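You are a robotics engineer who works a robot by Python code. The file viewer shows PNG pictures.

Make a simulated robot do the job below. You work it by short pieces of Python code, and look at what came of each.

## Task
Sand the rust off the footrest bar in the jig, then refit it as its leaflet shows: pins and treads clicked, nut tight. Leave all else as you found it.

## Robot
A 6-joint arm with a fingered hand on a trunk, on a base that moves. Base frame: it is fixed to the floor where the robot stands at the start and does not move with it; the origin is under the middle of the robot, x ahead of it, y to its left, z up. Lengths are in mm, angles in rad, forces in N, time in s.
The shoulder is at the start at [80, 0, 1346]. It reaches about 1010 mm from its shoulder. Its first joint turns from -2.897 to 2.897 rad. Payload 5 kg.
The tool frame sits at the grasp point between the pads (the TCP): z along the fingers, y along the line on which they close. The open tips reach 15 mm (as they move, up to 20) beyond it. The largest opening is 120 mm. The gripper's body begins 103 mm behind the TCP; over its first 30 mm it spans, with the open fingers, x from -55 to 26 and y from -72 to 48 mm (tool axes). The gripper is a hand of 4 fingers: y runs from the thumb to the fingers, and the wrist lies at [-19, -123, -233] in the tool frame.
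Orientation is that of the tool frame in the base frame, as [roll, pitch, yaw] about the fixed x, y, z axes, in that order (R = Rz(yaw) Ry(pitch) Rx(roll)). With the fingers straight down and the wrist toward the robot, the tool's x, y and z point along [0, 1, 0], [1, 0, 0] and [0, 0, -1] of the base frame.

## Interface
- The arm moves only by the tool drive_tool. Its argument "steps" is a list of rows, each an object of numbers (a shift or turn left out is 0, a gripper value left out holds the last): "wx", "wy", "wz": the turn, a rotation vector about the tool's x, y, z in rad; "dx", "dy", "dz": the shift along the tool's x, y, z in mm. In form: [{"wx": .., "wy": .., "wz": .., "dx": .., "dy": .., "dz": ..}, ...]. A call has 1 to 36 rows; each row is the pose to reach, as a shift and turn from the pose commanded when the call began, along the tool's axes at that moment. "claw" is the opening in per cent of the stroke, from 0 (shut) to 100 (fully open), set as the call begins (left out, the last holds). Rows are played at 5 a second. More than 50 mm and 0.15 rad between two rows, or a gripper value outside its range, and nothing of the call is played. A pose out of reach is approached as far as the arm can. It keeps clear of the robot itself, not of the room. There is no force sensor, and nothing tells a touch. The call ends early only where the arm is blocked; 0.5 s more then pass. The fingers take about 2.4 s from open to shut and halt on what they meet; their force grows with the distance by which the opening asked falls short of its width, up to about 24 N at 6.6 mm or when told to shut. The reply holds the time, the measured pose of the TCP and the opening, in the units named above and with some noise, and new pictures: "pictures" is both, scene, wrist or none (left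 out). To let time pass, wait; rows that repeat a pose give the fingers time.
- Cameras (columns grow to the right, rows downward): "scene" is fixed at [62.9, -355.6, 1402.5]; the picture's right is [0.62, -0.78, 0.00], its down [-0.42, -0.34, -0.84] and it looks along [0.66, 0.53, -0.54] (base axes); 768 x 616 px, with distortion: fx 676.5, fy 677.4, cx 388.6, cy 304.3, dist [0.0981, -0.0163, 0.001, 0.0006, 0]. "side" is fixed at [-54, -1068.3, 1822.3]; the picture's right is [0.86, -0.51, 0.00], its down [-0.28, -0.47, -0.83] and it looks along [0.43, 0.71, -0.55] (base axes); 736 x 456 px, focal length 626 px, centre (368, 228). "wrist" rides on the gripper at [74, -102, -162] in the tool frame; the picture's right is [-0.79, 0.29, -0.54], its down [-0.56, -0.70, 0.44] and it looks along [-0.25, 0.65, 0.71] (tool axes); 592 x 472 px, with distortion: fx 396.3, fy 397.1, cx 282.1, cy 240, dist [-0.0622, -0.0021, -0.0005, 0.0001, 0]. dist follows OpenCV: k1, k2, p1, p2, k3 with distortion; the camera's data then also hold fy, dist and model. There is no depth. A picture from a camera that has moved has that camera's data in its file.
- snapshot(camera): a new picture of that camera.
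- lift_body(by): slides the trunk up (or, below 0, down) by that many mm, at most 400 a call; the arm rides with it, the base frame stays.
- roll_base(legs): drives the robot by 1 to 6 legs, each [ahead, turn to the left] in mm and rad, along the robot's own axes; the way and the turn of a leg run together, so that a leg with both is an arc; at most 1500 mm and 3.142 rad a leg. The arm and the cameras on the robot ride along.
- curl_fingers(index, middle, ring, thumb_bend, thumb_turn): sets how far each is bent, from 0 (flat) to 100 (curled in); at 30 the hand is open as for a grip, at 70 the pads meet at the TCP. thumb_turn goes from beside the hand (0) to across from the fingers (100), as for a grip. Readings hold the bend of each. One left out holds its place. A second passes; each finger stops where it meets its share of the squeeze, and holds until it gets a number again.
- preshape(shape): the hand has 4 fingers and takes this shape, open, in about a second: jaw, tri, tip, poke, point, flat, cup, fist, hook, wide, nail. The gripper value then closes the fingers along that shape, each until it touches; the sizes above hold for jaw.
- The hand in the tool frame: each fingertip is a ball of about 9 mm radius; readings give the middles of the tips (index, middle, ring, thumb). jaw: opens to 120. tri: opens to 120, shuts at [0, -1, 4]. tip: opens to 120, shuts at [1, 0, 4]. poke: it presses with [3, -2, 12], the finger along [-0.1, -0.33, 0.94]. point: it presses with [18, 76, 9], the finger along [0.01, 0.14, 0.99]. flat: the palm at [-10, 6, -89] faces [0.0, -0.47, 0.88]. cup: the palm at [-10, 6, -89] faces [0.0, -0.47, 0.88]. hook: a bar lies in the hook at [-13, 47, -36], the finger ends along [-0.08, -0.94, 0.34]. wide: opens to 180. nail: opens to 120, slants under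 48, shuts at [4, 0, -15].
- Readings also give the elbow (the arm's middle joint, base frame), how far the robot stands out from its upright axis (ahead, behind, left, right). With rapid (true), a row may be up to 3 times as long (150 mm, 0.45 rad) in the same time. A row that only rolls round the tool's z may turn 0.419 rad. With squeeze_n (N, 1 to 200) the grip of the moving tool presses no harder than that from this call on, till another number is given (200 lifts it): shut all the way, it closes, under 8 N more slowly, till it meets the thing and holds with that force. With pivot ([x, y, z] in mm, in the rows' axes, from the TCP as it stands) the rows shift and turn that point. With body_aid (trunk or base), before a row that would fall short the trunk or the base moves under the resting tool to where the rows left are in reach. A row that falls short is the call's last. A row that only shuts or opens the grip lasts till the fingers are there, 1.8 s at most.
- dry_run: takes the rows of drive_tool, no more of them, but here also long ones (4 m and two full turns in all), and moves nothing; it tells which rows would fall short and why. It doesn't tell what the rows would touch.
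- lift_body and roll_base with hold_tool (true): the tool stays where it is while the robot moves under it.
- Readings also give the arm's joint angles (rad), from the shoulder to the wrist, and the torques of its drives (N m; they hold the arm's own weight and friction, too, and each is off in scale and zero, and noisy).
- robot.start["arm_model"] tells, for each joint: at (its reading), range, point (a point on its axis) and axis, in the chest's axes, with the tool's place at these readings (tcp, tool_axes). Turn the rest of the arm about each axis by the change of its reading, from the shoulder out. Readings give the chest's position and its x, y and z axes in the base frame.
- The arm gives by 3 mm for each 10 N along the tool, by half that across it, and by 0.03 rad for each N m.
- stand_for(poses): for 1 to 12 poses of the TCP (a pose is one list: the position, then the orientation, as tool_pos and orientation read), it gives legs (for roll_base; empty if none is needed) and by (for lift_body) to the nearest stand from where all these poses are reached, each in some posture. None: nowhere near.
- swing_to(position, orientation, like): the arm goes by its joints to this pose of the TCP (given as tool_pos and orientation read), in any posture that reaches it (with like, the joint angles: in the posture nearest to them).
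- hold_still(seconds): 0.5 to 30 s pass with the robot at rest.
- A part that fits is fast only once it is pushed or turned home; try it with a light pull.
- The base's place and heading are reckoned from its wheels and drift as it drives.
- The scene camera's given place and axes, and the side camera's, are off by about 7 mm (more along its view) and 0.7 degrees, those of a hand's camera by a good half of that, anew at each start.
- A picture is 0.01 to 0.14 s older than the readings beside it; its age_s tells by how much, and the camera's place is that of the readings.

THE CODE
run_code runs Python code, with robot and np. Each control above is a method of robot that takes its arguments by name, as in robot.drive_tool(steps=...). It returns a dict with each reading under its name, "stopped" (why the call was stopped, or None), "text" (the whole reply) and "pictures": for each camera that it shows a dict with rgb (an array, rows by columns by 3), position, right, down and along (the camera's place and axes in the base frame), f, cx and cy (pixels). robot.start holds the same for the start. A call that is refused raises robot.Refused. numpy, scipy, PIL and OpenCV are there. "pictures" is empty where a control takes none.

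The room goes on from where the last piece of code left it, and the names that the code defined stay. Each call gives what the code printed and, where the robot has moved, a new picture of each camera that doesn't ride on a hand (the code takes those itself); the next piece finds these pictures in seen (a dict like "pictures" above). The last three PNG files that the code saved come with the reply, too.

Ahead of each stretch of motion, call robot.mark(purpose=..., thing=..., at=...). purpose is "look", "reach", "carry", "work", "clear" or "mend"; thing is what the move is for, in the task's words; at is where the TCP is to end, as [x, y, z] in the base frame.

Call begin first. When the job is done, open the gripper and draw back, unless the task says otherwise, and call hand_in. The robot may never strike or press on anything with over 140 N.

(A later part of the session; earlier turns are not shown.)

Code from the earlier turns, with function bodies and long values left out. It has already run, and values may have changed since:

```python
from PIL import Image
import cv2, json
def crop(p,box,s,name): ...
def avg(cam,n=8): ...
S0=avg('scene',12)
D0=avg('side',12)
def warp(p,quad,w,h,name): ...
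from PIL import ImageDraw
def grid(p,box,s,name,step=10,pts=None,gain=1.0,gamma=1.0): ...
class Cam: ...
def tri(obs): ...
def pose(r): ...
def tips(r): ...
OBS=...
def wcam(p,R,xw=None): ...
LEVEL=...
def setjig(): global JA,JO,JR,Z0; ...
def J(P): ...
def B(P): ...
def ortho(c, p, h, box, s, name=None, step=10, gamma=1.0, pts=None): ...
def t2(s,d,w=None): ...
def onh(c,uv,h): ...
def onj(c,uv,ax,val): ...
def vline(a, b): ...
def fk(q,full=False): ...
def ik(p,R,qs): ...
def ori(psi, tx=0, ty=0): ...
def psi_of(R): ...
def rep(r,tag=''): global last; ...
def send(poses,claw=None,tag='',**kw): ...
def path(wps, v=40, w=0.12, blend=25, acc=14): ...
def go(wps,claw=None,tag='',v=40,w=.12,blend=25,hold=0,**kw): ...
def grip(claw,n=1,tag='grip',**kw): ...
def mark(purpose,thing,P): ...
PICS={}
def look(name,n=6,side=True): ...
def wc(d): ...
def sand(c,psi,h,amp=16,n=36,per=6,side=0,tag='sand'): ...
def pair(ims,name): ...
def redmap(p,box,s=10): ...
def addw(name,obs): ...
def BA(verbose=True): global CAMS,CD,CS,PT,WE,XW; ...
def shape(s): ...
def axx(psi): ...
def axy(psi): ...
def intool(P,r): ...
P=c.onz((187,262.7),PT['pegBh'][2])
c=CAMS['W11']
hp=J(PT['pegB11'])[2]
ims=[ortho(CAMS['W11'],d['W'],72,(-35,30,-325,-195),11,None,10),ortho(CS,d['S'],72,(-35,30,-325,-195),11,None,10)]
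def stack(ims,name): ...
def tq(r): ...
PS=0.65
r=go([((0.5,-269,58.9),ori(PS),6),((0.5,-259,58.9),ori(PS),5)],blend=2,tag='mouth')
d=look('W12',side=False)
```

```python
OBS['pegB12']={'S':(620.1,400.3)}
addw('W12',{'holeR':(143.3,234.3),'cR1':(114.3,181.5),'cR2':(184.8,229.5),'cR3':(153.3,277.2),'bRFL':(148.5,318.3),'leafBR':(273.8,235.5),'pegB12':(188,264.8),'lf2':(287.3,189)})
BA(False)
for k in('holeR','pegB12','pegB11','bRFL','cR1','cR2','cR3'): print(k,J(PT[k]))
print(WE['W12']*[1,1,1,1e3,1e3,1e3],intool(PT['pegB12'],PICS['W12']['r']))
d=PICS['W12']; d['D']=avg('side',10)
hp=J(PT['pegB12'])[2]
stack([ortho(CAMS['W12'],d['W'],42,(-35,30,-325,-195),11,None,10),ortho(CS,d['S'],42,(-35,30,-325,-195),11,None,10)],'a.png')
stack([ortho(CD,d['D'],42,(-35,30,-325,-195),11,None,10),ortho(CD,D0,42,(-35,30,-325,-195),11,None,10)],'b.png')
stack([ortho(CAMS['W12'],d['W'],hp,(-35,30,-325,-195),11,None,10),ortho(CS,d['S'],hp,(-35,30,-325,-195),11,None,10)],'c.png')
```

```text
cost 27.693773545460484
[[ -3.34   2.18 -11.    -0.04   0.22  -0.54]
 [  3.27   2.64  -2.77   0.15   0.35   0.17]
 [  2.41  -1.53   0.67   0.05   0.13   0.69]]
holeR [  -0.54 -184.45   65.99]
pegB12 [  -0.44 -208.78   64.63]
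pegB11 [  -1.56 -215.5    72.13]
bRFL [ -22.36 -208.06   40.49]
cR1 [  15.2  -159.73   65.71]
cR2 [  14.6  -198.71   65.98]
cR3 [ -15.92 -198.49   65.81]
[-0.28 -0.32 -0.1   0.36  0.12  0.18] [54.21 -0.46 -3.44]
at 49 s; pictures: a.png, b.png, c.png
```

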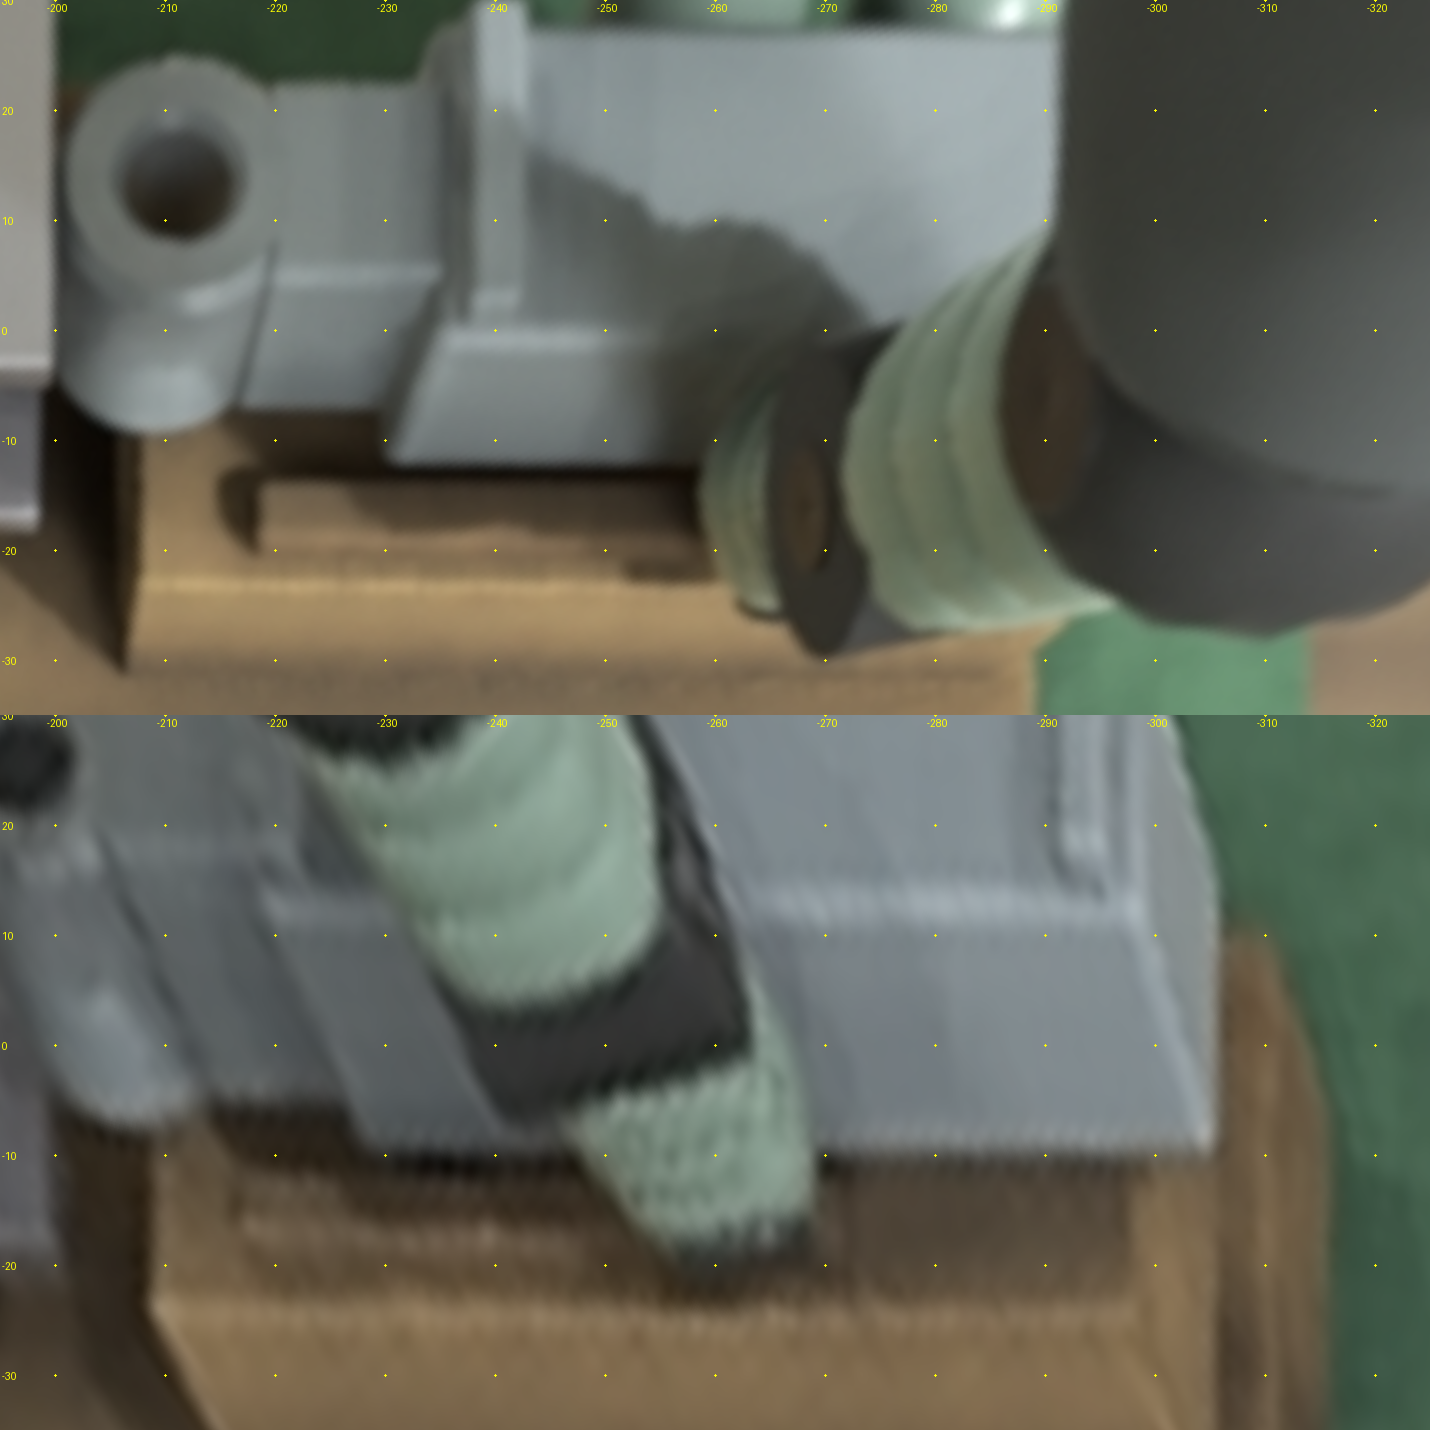

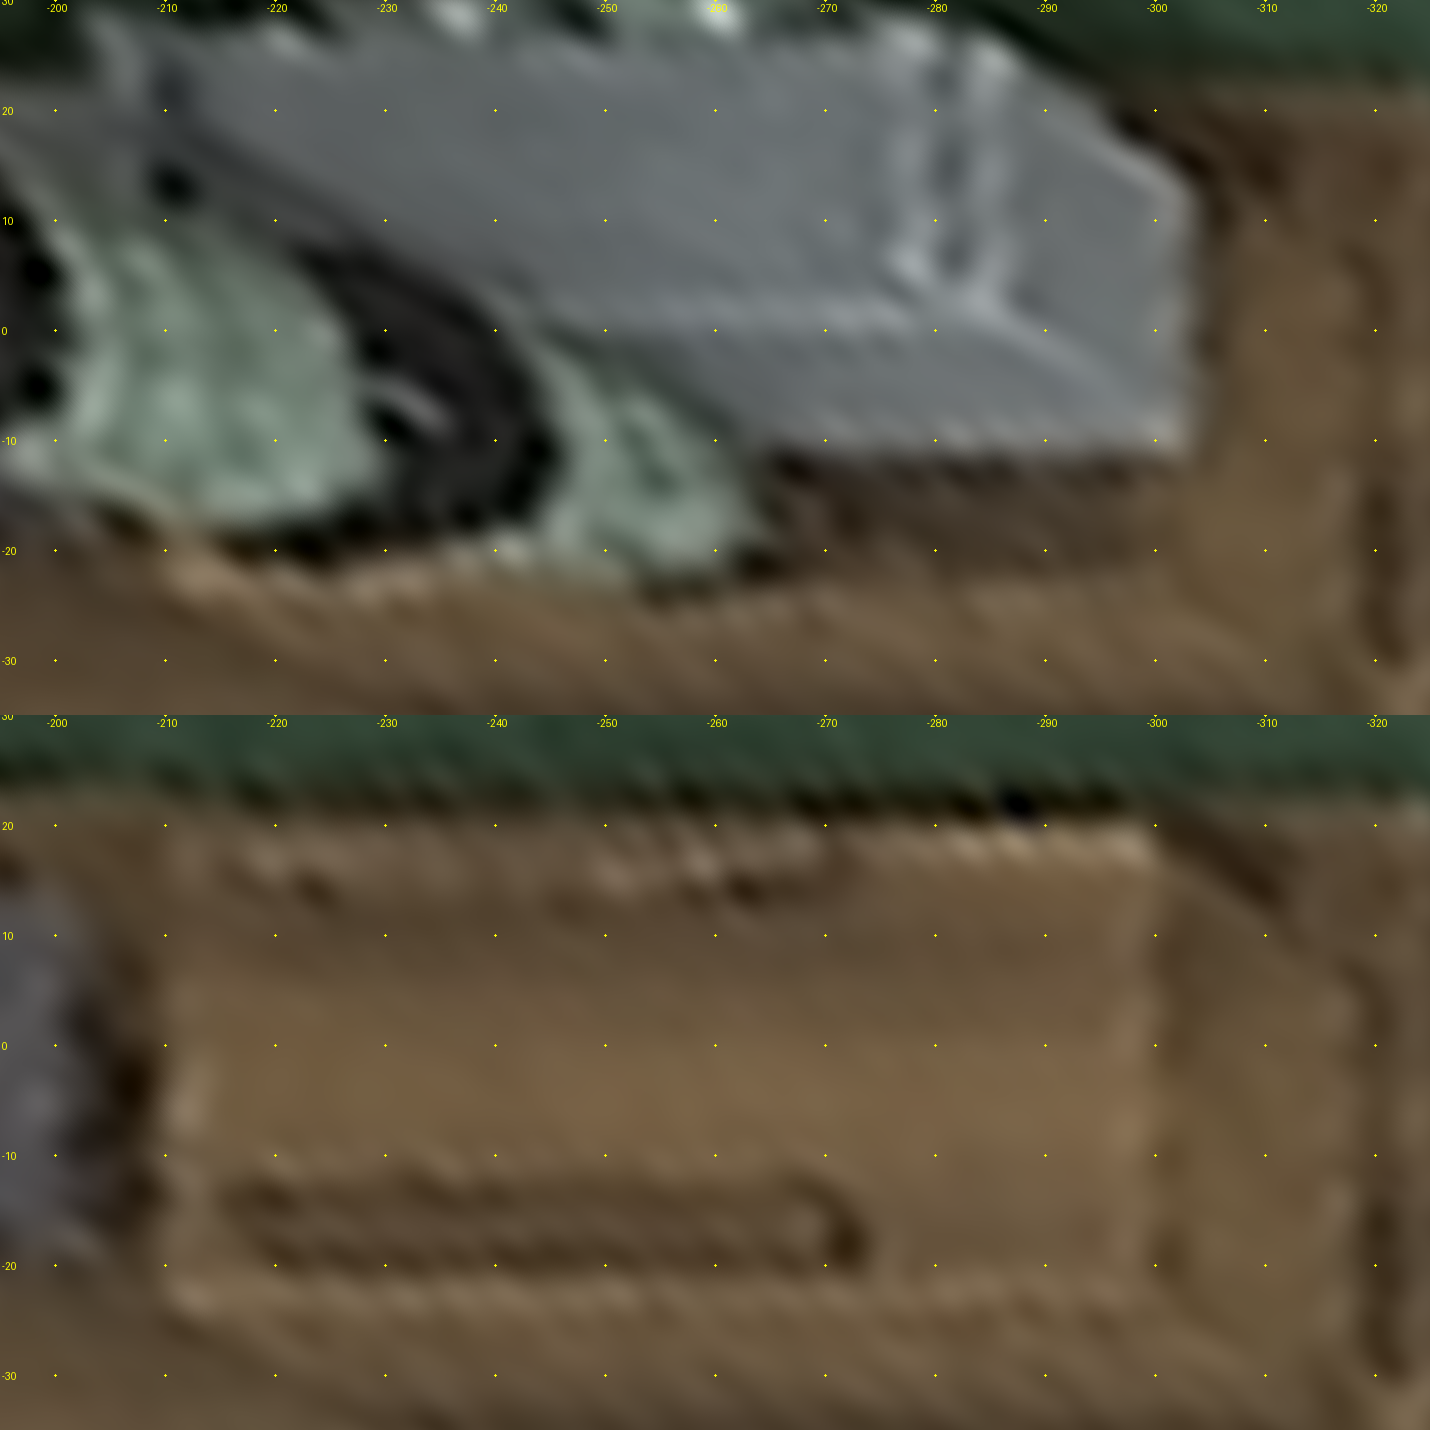

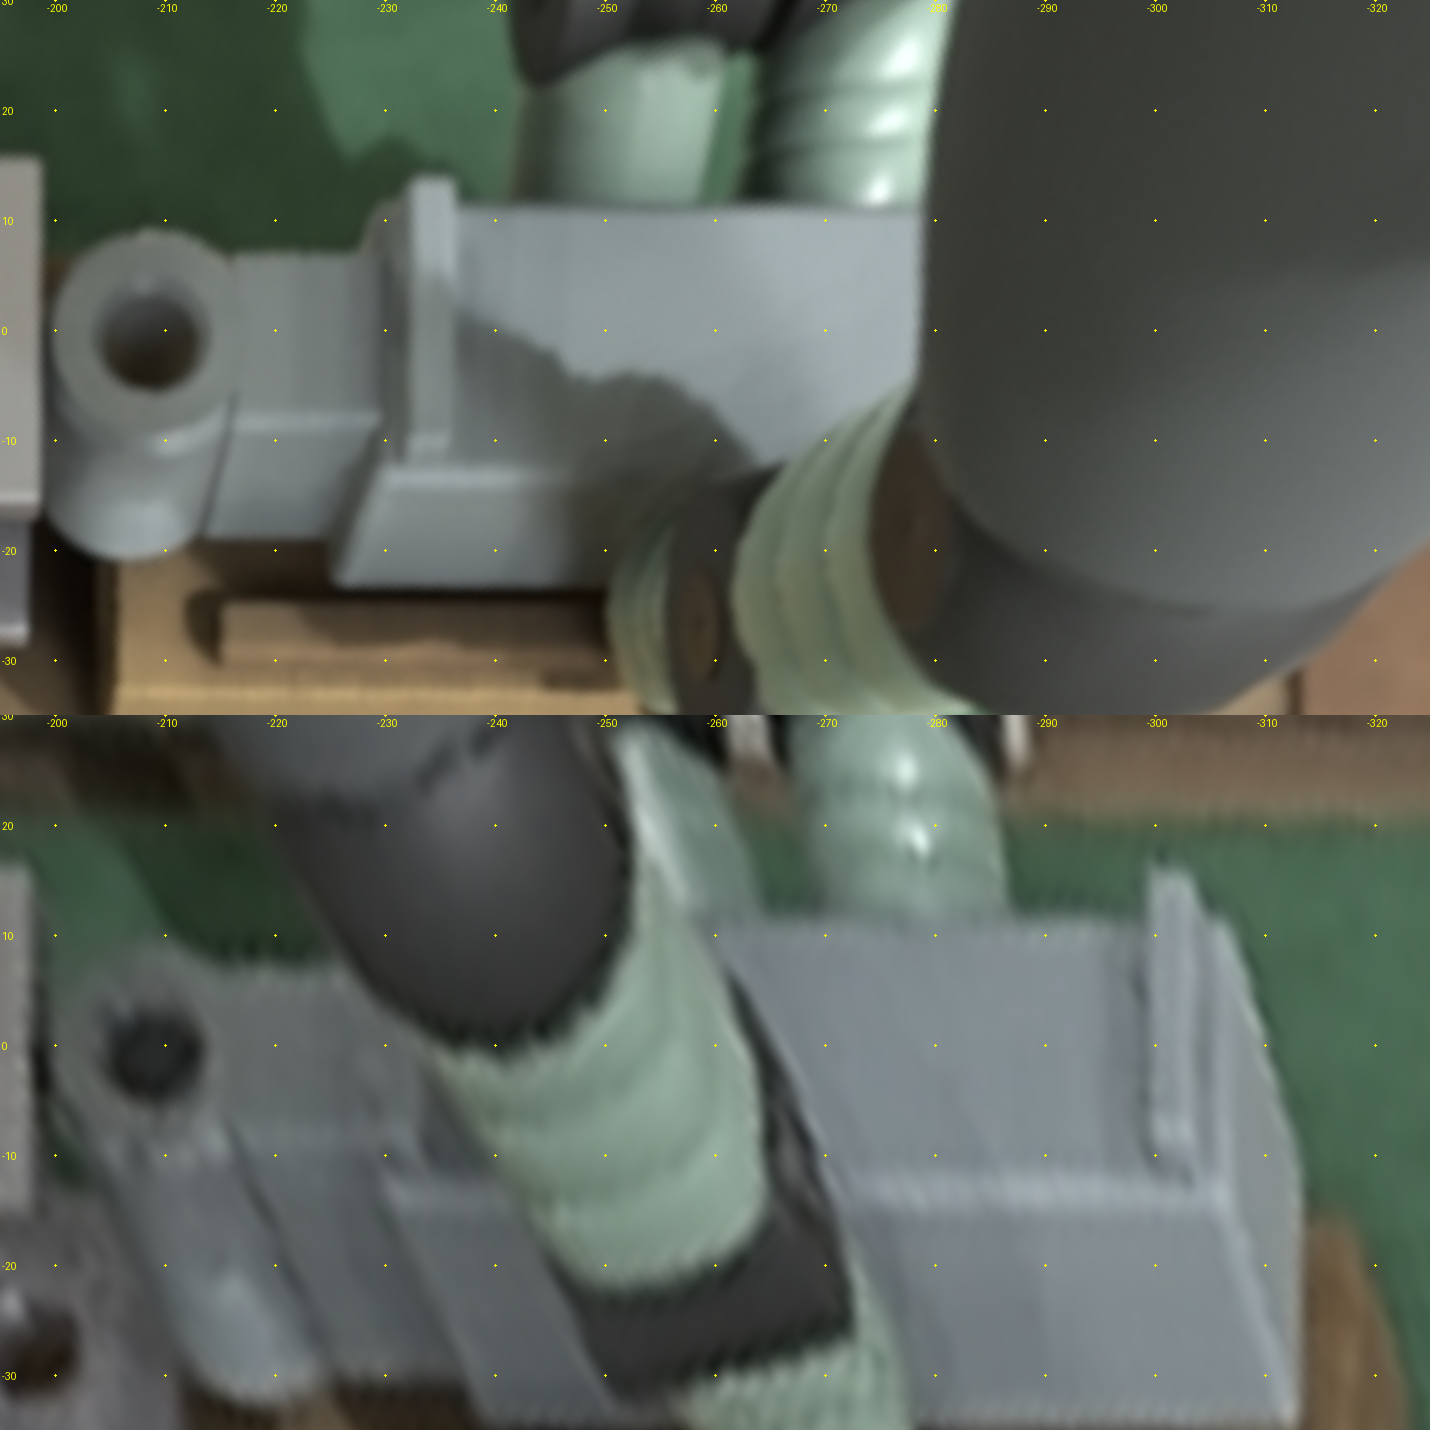

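```python
r=go([((-1.0,-265.5,58.9),ori(PS),3)],tag='ease')
print(r['fingertips'],r['joint torques'])
d=look('W13',side=False); grid(d['W'],(85,170,295,370),6,'a.png',10)
grid(d['S'],(575,370,720,470),9,'b.png',5)
```

```text
ease t 50.3 J [   0.22 -264.76   61.61] psi 0.8 err [1.22 0.74 2.71] rot(mrad) [-10.6   0.   -2.7] w 22.0 stop None
[[11.3, 18.8, 3.9], [-11.9, 17.6, 4.0], [-32.3, -5.3, -78.3], [0.6, -20.0, 3.4]] [3.8, 23.79, -1.97, 8.7, -0.6, 0.29, -0.23]
at 50 s; pictures: scene, side, a.png, b.png
```

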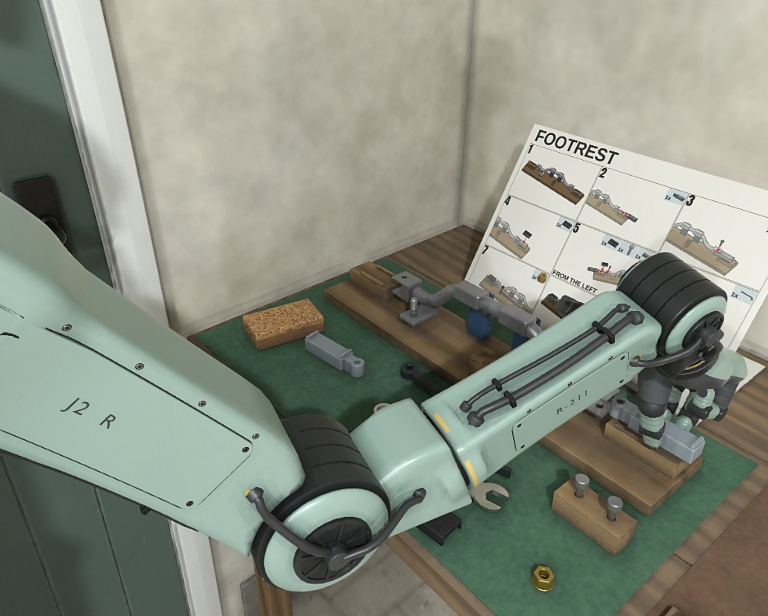

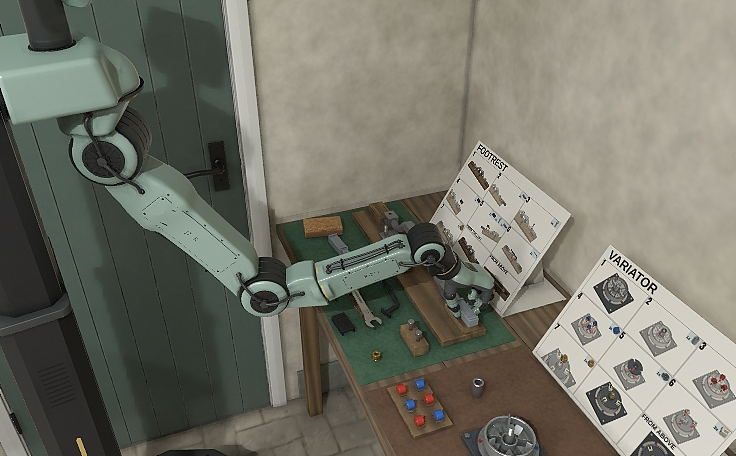

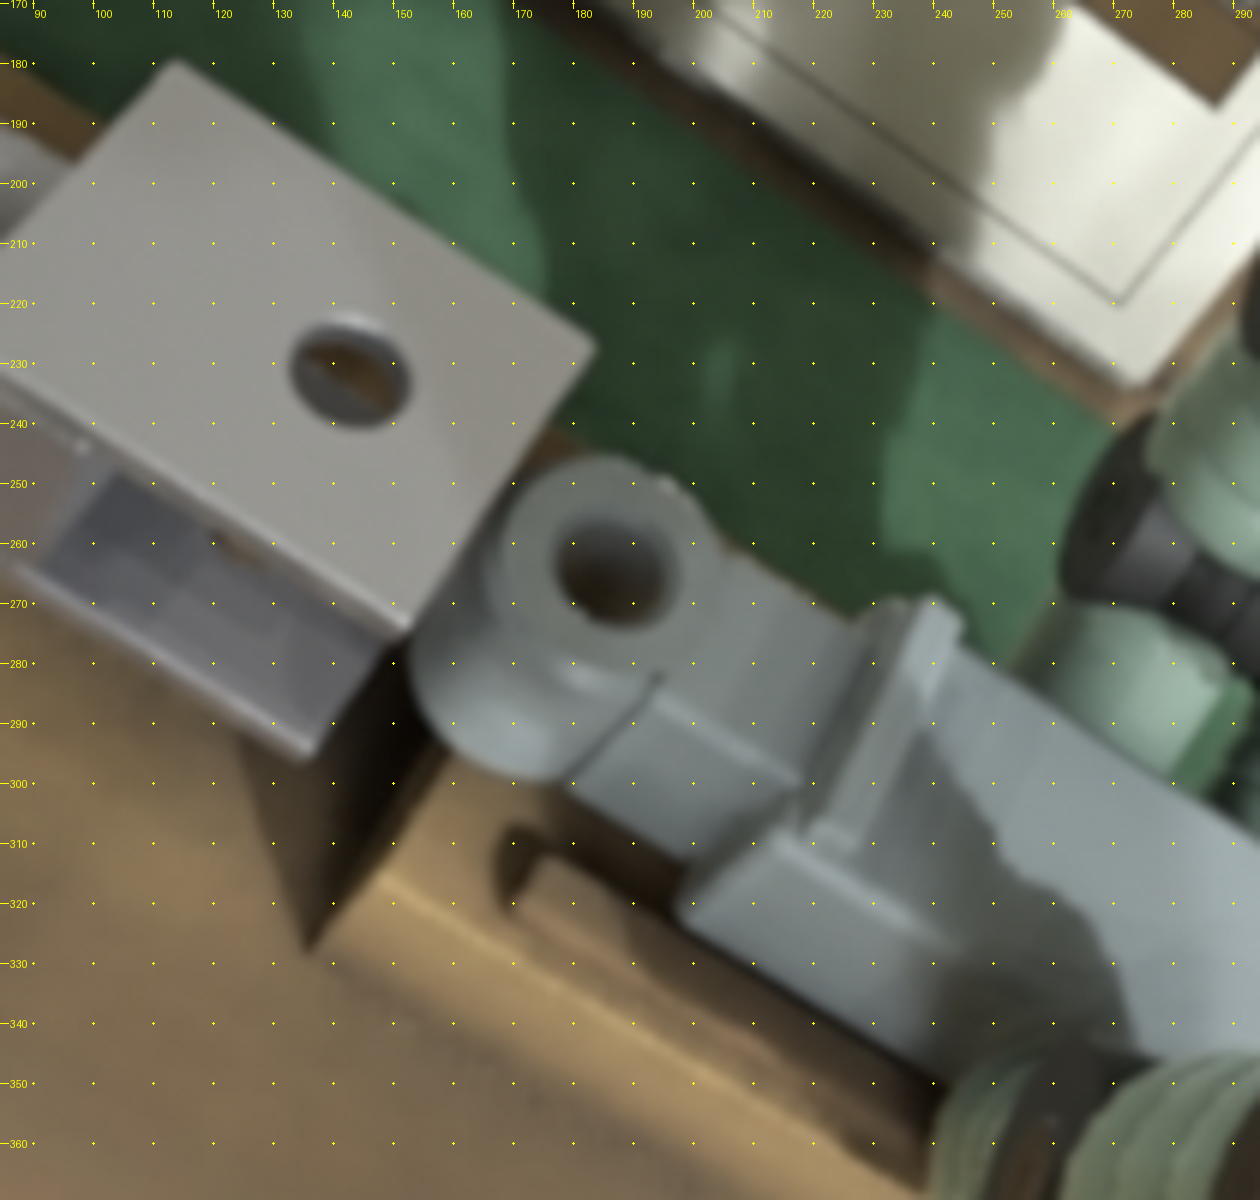

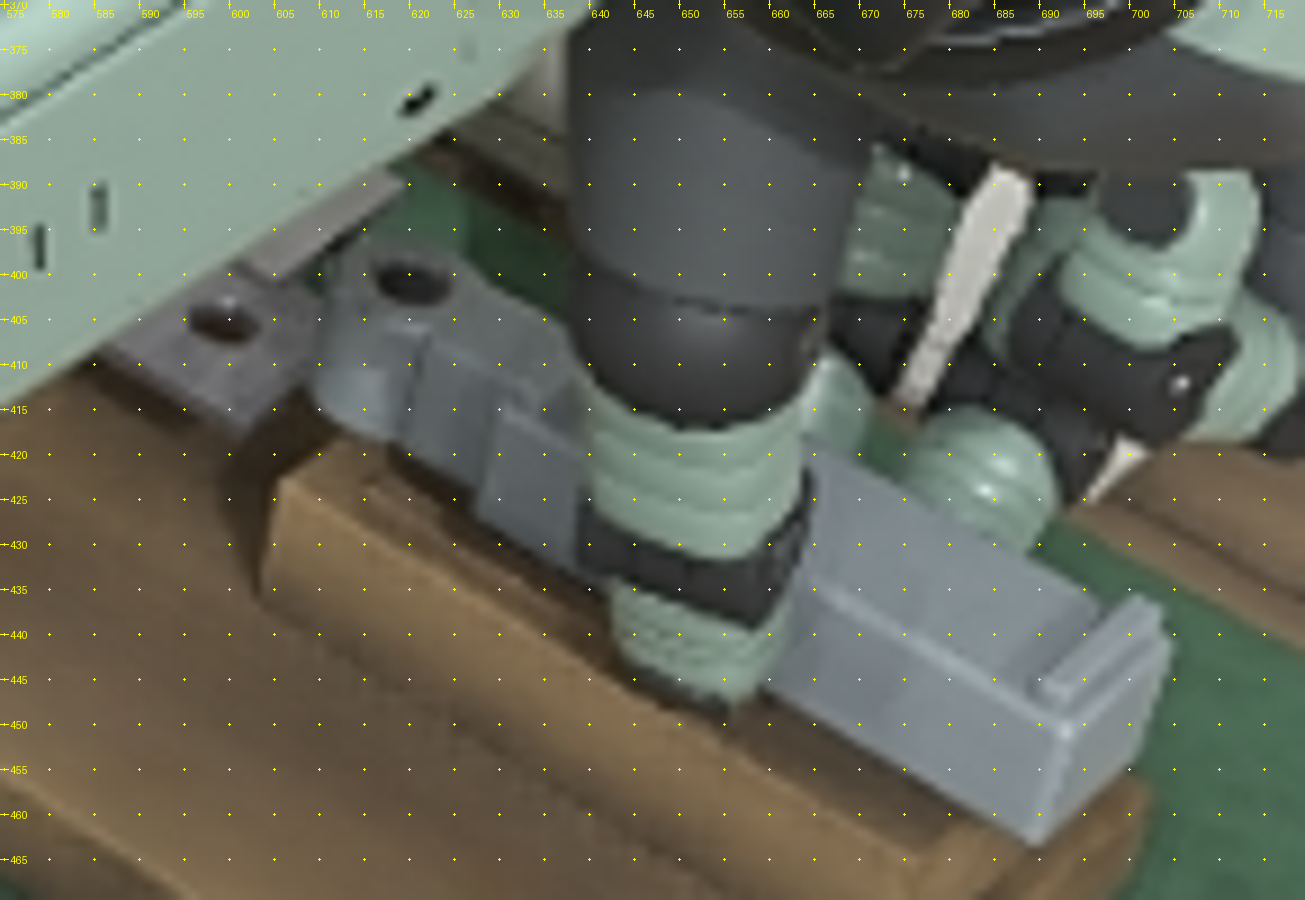

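```python
OBS['pegB13']={'S':(620.3,401.0)}
addw('W13',{'holeR':(142.8,231.7),'cR1':(113.8,178.7),'cR2':(184.2,227.2),'cR3':(152.3,274.2),'bRFL':(147.8,315.8),'leafBR':(273.3,234.3),'pegB13':(187.2,264.0),'lf2':(287,188)})
BA(False)
for k in('holeR','pegB13','pegB12','bRFL'): print(k,J(PT[k]))
def prof(c,p,h,vr,us):
    U,V=np.meshgrid(us,np.linspace(*vr,30),indexing='ij'); uv=c.proj(B(np.stack([U,V,np.full_like(U,h)],-1))).astype(np.float32)
    return cv2.remap(p['rgb'].astype(np.float32),uv[...,0],uv[...,1],cv2.INTER_CUBIC).mean(1).mean(1)
import matplotlib; matplotlib.use('Agg'); import matplotlib.pyplot as plt
us=np.arange(-28,28,.1)
fig,ax=plt.subplots(4,1,figsize=(14,13))
for n in('W11','W12','W13'): ax[0].plot(us,prof(CAMS[n],PICS[n]['W'],42.5,(-236,-244),us),label=n)
ax[0].plot(us,prof(CAMS['W11'],PICS['W11']['W'],42.5,(-222,-228),us),label='W11 front'); ax[0].legend()
ax[1].plot(us,prof(CS,S0,42.5,(-230,-265),us),label='S0'); ax[1].plot(us,prof(CS,S0,42.5,(-280,-292),us)); ax[1].plot(us,prof(CS,PICS['W13']['S'],42.5,(-275,-295),us))
ax[2].plot(us,prof(CD,D0,42.5,(-230,-265),us)); ax[2].plot(us,prof(CD,D0,42.5,(-280,-292),us))
for n in('W12','W13'): ax[3].plot(us,prof(CAMS[n],PICS[n]['W'],64.6,(-238,-243),us),label=n)
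for a in ax: a.set_xticks(range(-28,29,2)); a.grid()
plt.tight_layout(); plt.savefig('a.png'); plt.close()
stack([ortho(CAMS['W9'],PICS['W9']['W'],42.5,(-30,30,190,300),12,None,10),ortho(CAMS['W7'],PICS['W7']['W'],42.5,(-30,30,190,300),12,None,10)],'b.png')
```

```text
cost 30.230384071521208
[[ -3.15   2.14 -11.34  -0.04   0.21  -0.56]
 [  3.47   2.47  -3.48   0.15   0.34   0.15]
 [  2.37  -1.49   0.6    0.06   0.14   0.69]]
holeR [  -0.38 -184.61   66.12]
pegB13 [  -0.73 -209.53   64.27]
pegB12 [  -0.27 -208.92   64.74]
bRFL [ -22.16 -208.29   40.64]
Traceback (most recent call last):
  File "code35", line 9, in <module>
    import matplotlib; matplotlib.use('Agg'); import matplotlib.pyplot as plt
    ^^^^^^^^^^^^^^^^^
ModuleNotFoundError: No module named 'matplotlib'
at 50 s; pictures: none, as the robot has not moved
```

```python
def plot(xs,ys,w=1400,h=300,step=2):
    im=Image.new('RGB',(w,h),'white'); d=ImageDraw.Draw(im); X=lambda x:(x-xs[0])/(xs[-1]-xs[0])*w
    for x in np.arange(np.ceil(xs[0]/step)*step,xs[-1],step): d.line([(X(x),0),(X(x),h)],fill=(215,215,215)); d.text((X(x)+2,h-12),'%g'%x,fill='black')
    lo,hi=min(y.min() for y in ys),max(y.max() for y in ys)
    for y,c in zip(ys,['red','blue','green','orange','black']): d.line([(X(a),(h-20)*(1-(b-lo)/(hi-lo))+4) for a,b in zip(xs,y)],fill=c,width=2)
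    return im
us=np.arange(-28,28,.1)
stack([plot(us,[prof(CAMS[n],PICS[n]['W'],42.5,(-236,-244),us) for n in('W11','W12','W13')]+[prof(CAMS['W11'],PICS['W11']['W'],42.5,(-222,-228),us)]),
 plot(us,[prof(CS,S0,42.5,(-230,-265),us),prof(CS,S0,42.5,(-280,-292),us),prof(CS,PICS['W13']['S'],42.5,(-275,-295),us)]),
 plot(us,[prof(CD,D0,42.5,(-230,-265),us),prof(CD,D0,42.5,(-280,-292),us)]),
 plot(us,[prof(CAMS[n],PICS[n]['W'],64.5,(-238,-243),us) for n in('W12','W13')])],'a.png')
stack([ortho(CAMS['W9'],PICS['W9']['W'],42.5,(-30,30,190,300),12,None,10),ortho(CAMS['W7'],PICS['W7']['W'],42.5,(-30,30,190,300),12,None,10)],'b.png')
c=wc(PICS['W5']); c6=CAMS['W6']
stack([ortho(CAMS['W5'],PICS['W5']['W'],42.5,(-30,30,190,300),12,None,10,gamma=.7),ortho(c6,PICS['W6']['W'],42.5,(-30,30,-300,-190),12,None,10,gamma=.7)],'c.png')
```

```text
at 50 s; pictures: a.png, b.png, c.png
```

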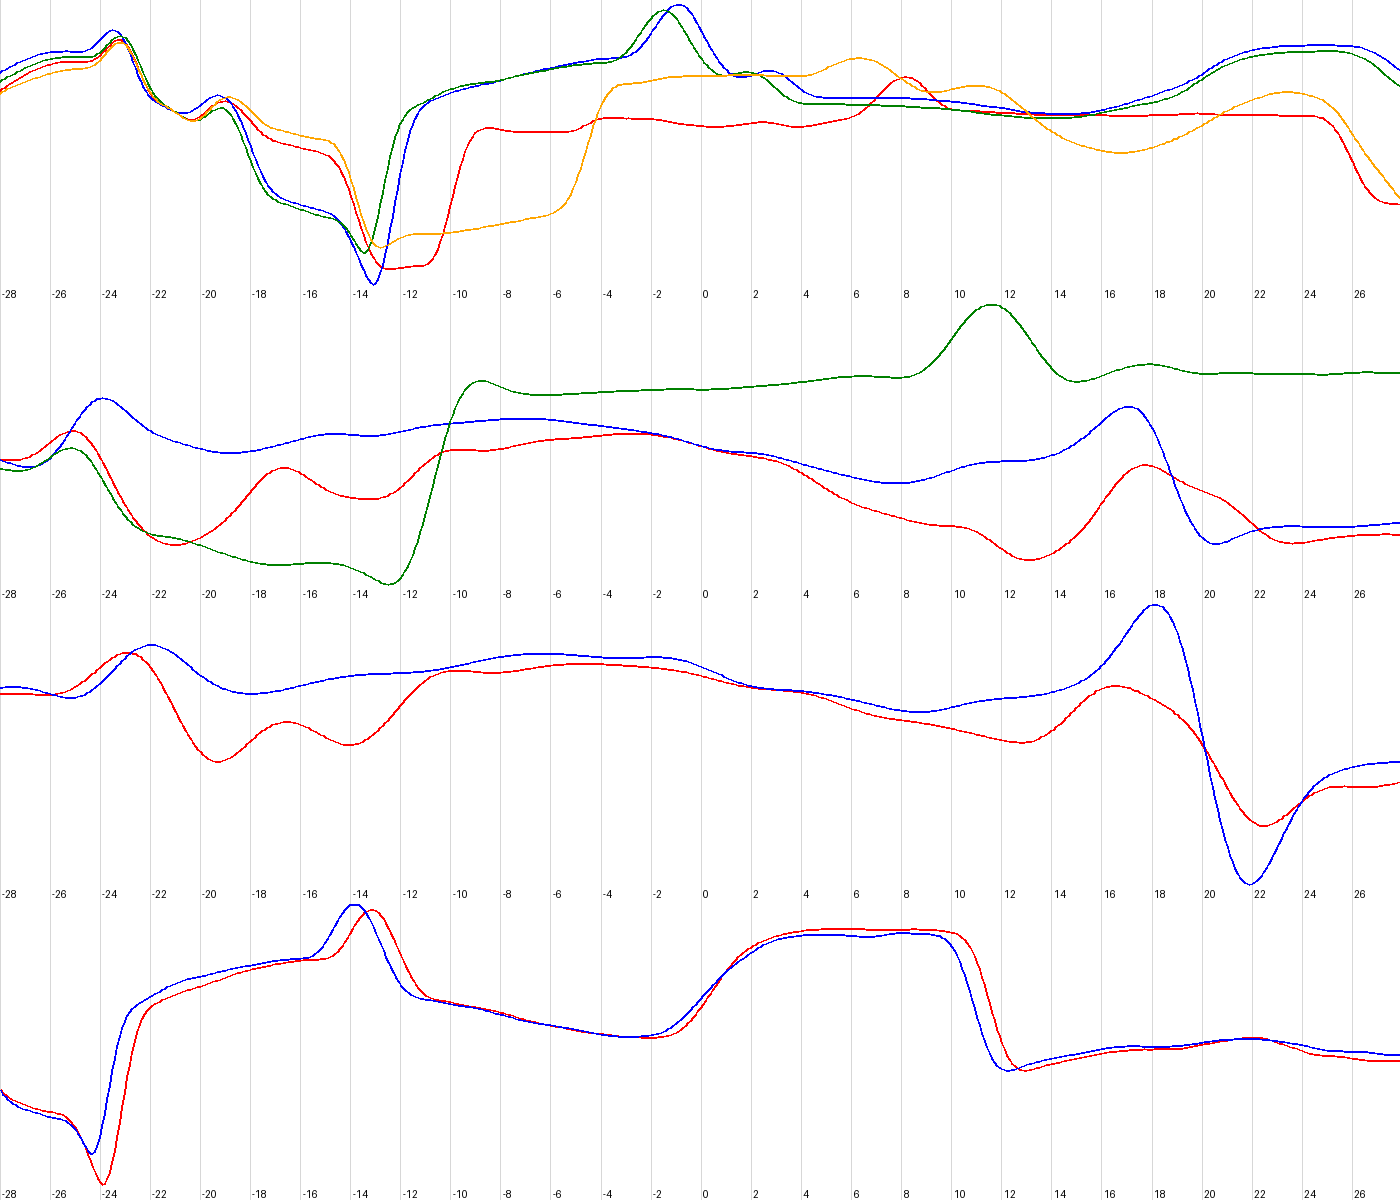

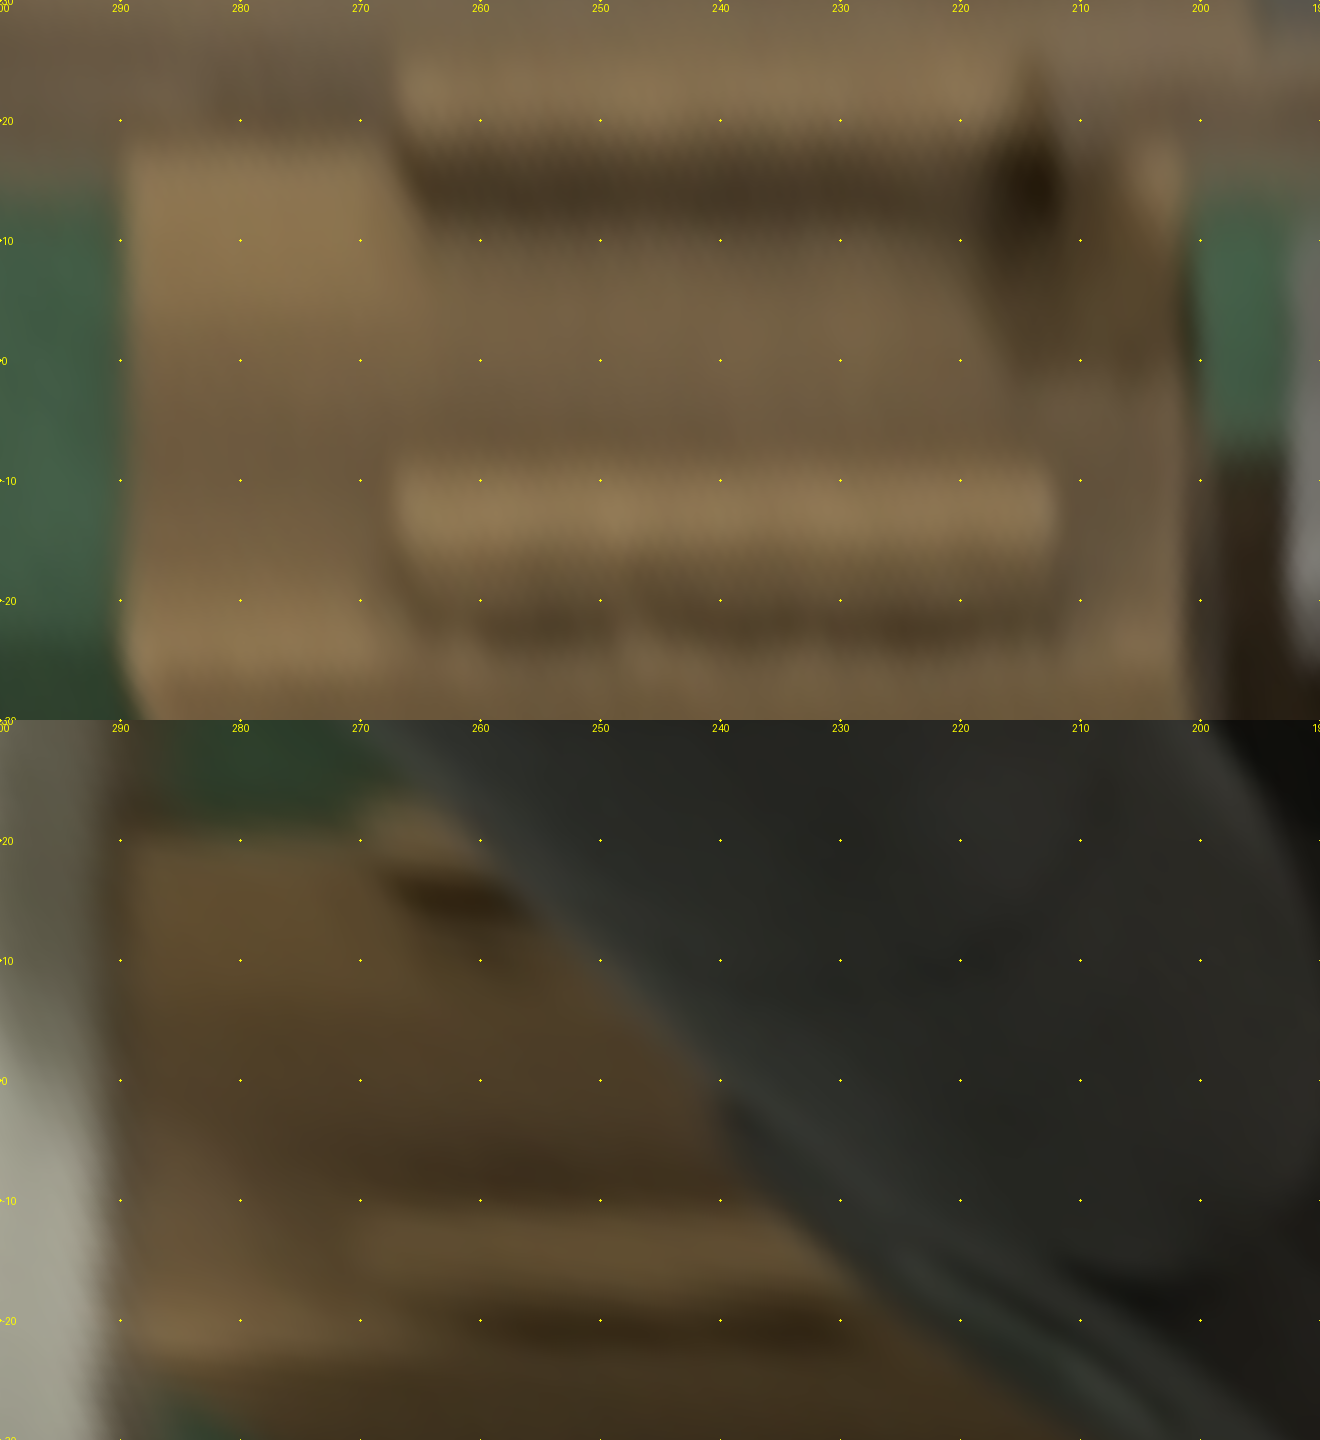

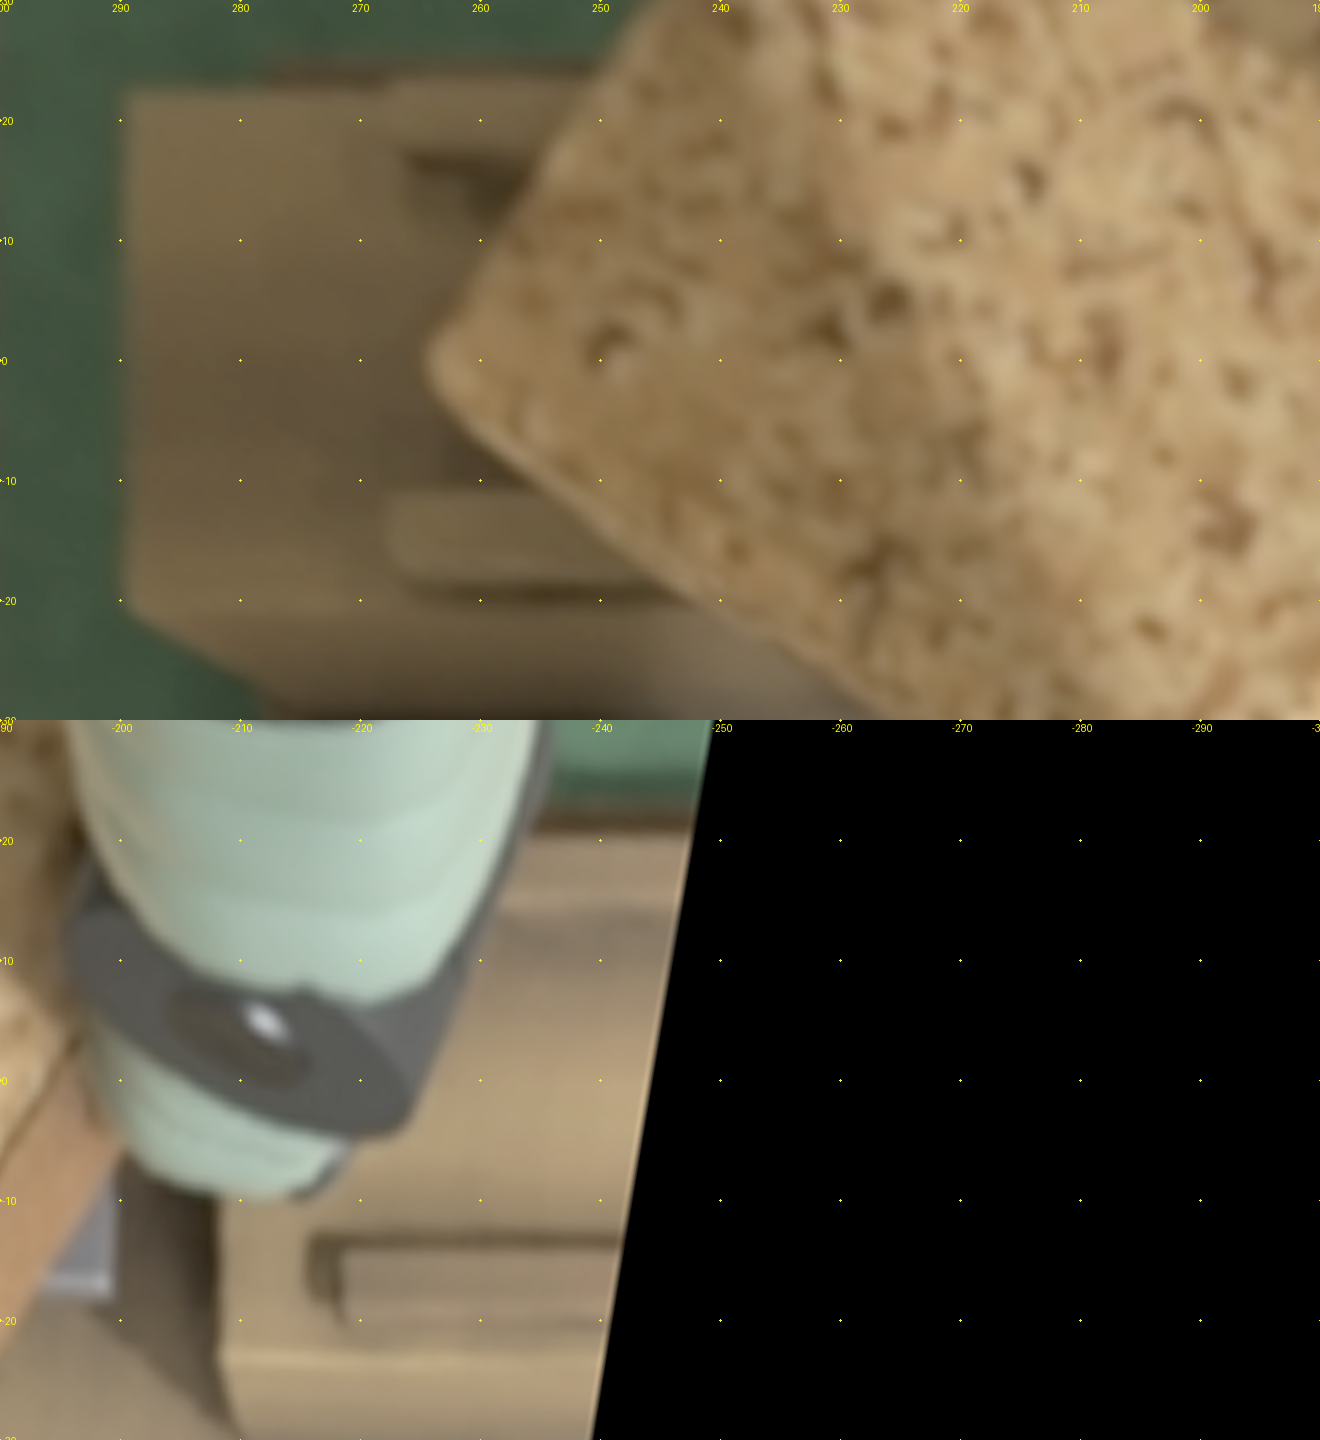

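```python
mark('mend','right peg',(-0.2,-264.5,63))
r=go([((-0.2,-264.5,63.0),ori(PS),3)],tag='unload'); print(r['joint torques'])
r=grip(26,1)
d=look('W14',side=False); grid(d['W'],(85,170,295,370),6,'a.png',10)
grid(d['S'],(575,370,720,470),9,'b.png',5)
```

```text
unload t 50.8 J [   0.37 -265.04   61.91] psi 0.6 err [ 0.57 -0.54 -1.09] rot(mrad) [-2.6 -0.   0.3] w 21.9 stop None
[2.49, 28.93, -2.13, 10.57, 0.33, 1.21, -0.01]
grip t 52.1 J [  -0.29 -265.35   62.11] psi 0.6 err [-0.09 -0.85 -0.89] rot(mrad) [-1.6 -2.   0.3] w 32.3 stop None
 tips [[10.1, 24.1, 4.1], [-10.7, 24.4, 4.2], [-32.5, -7.8, -73.0], [0.0, -25.7, 3.8]] bend [60.0, 60.0, 99.0, 59.0, 100.0]
at 52 s; pictures: scene, side, a.png, b.png
```

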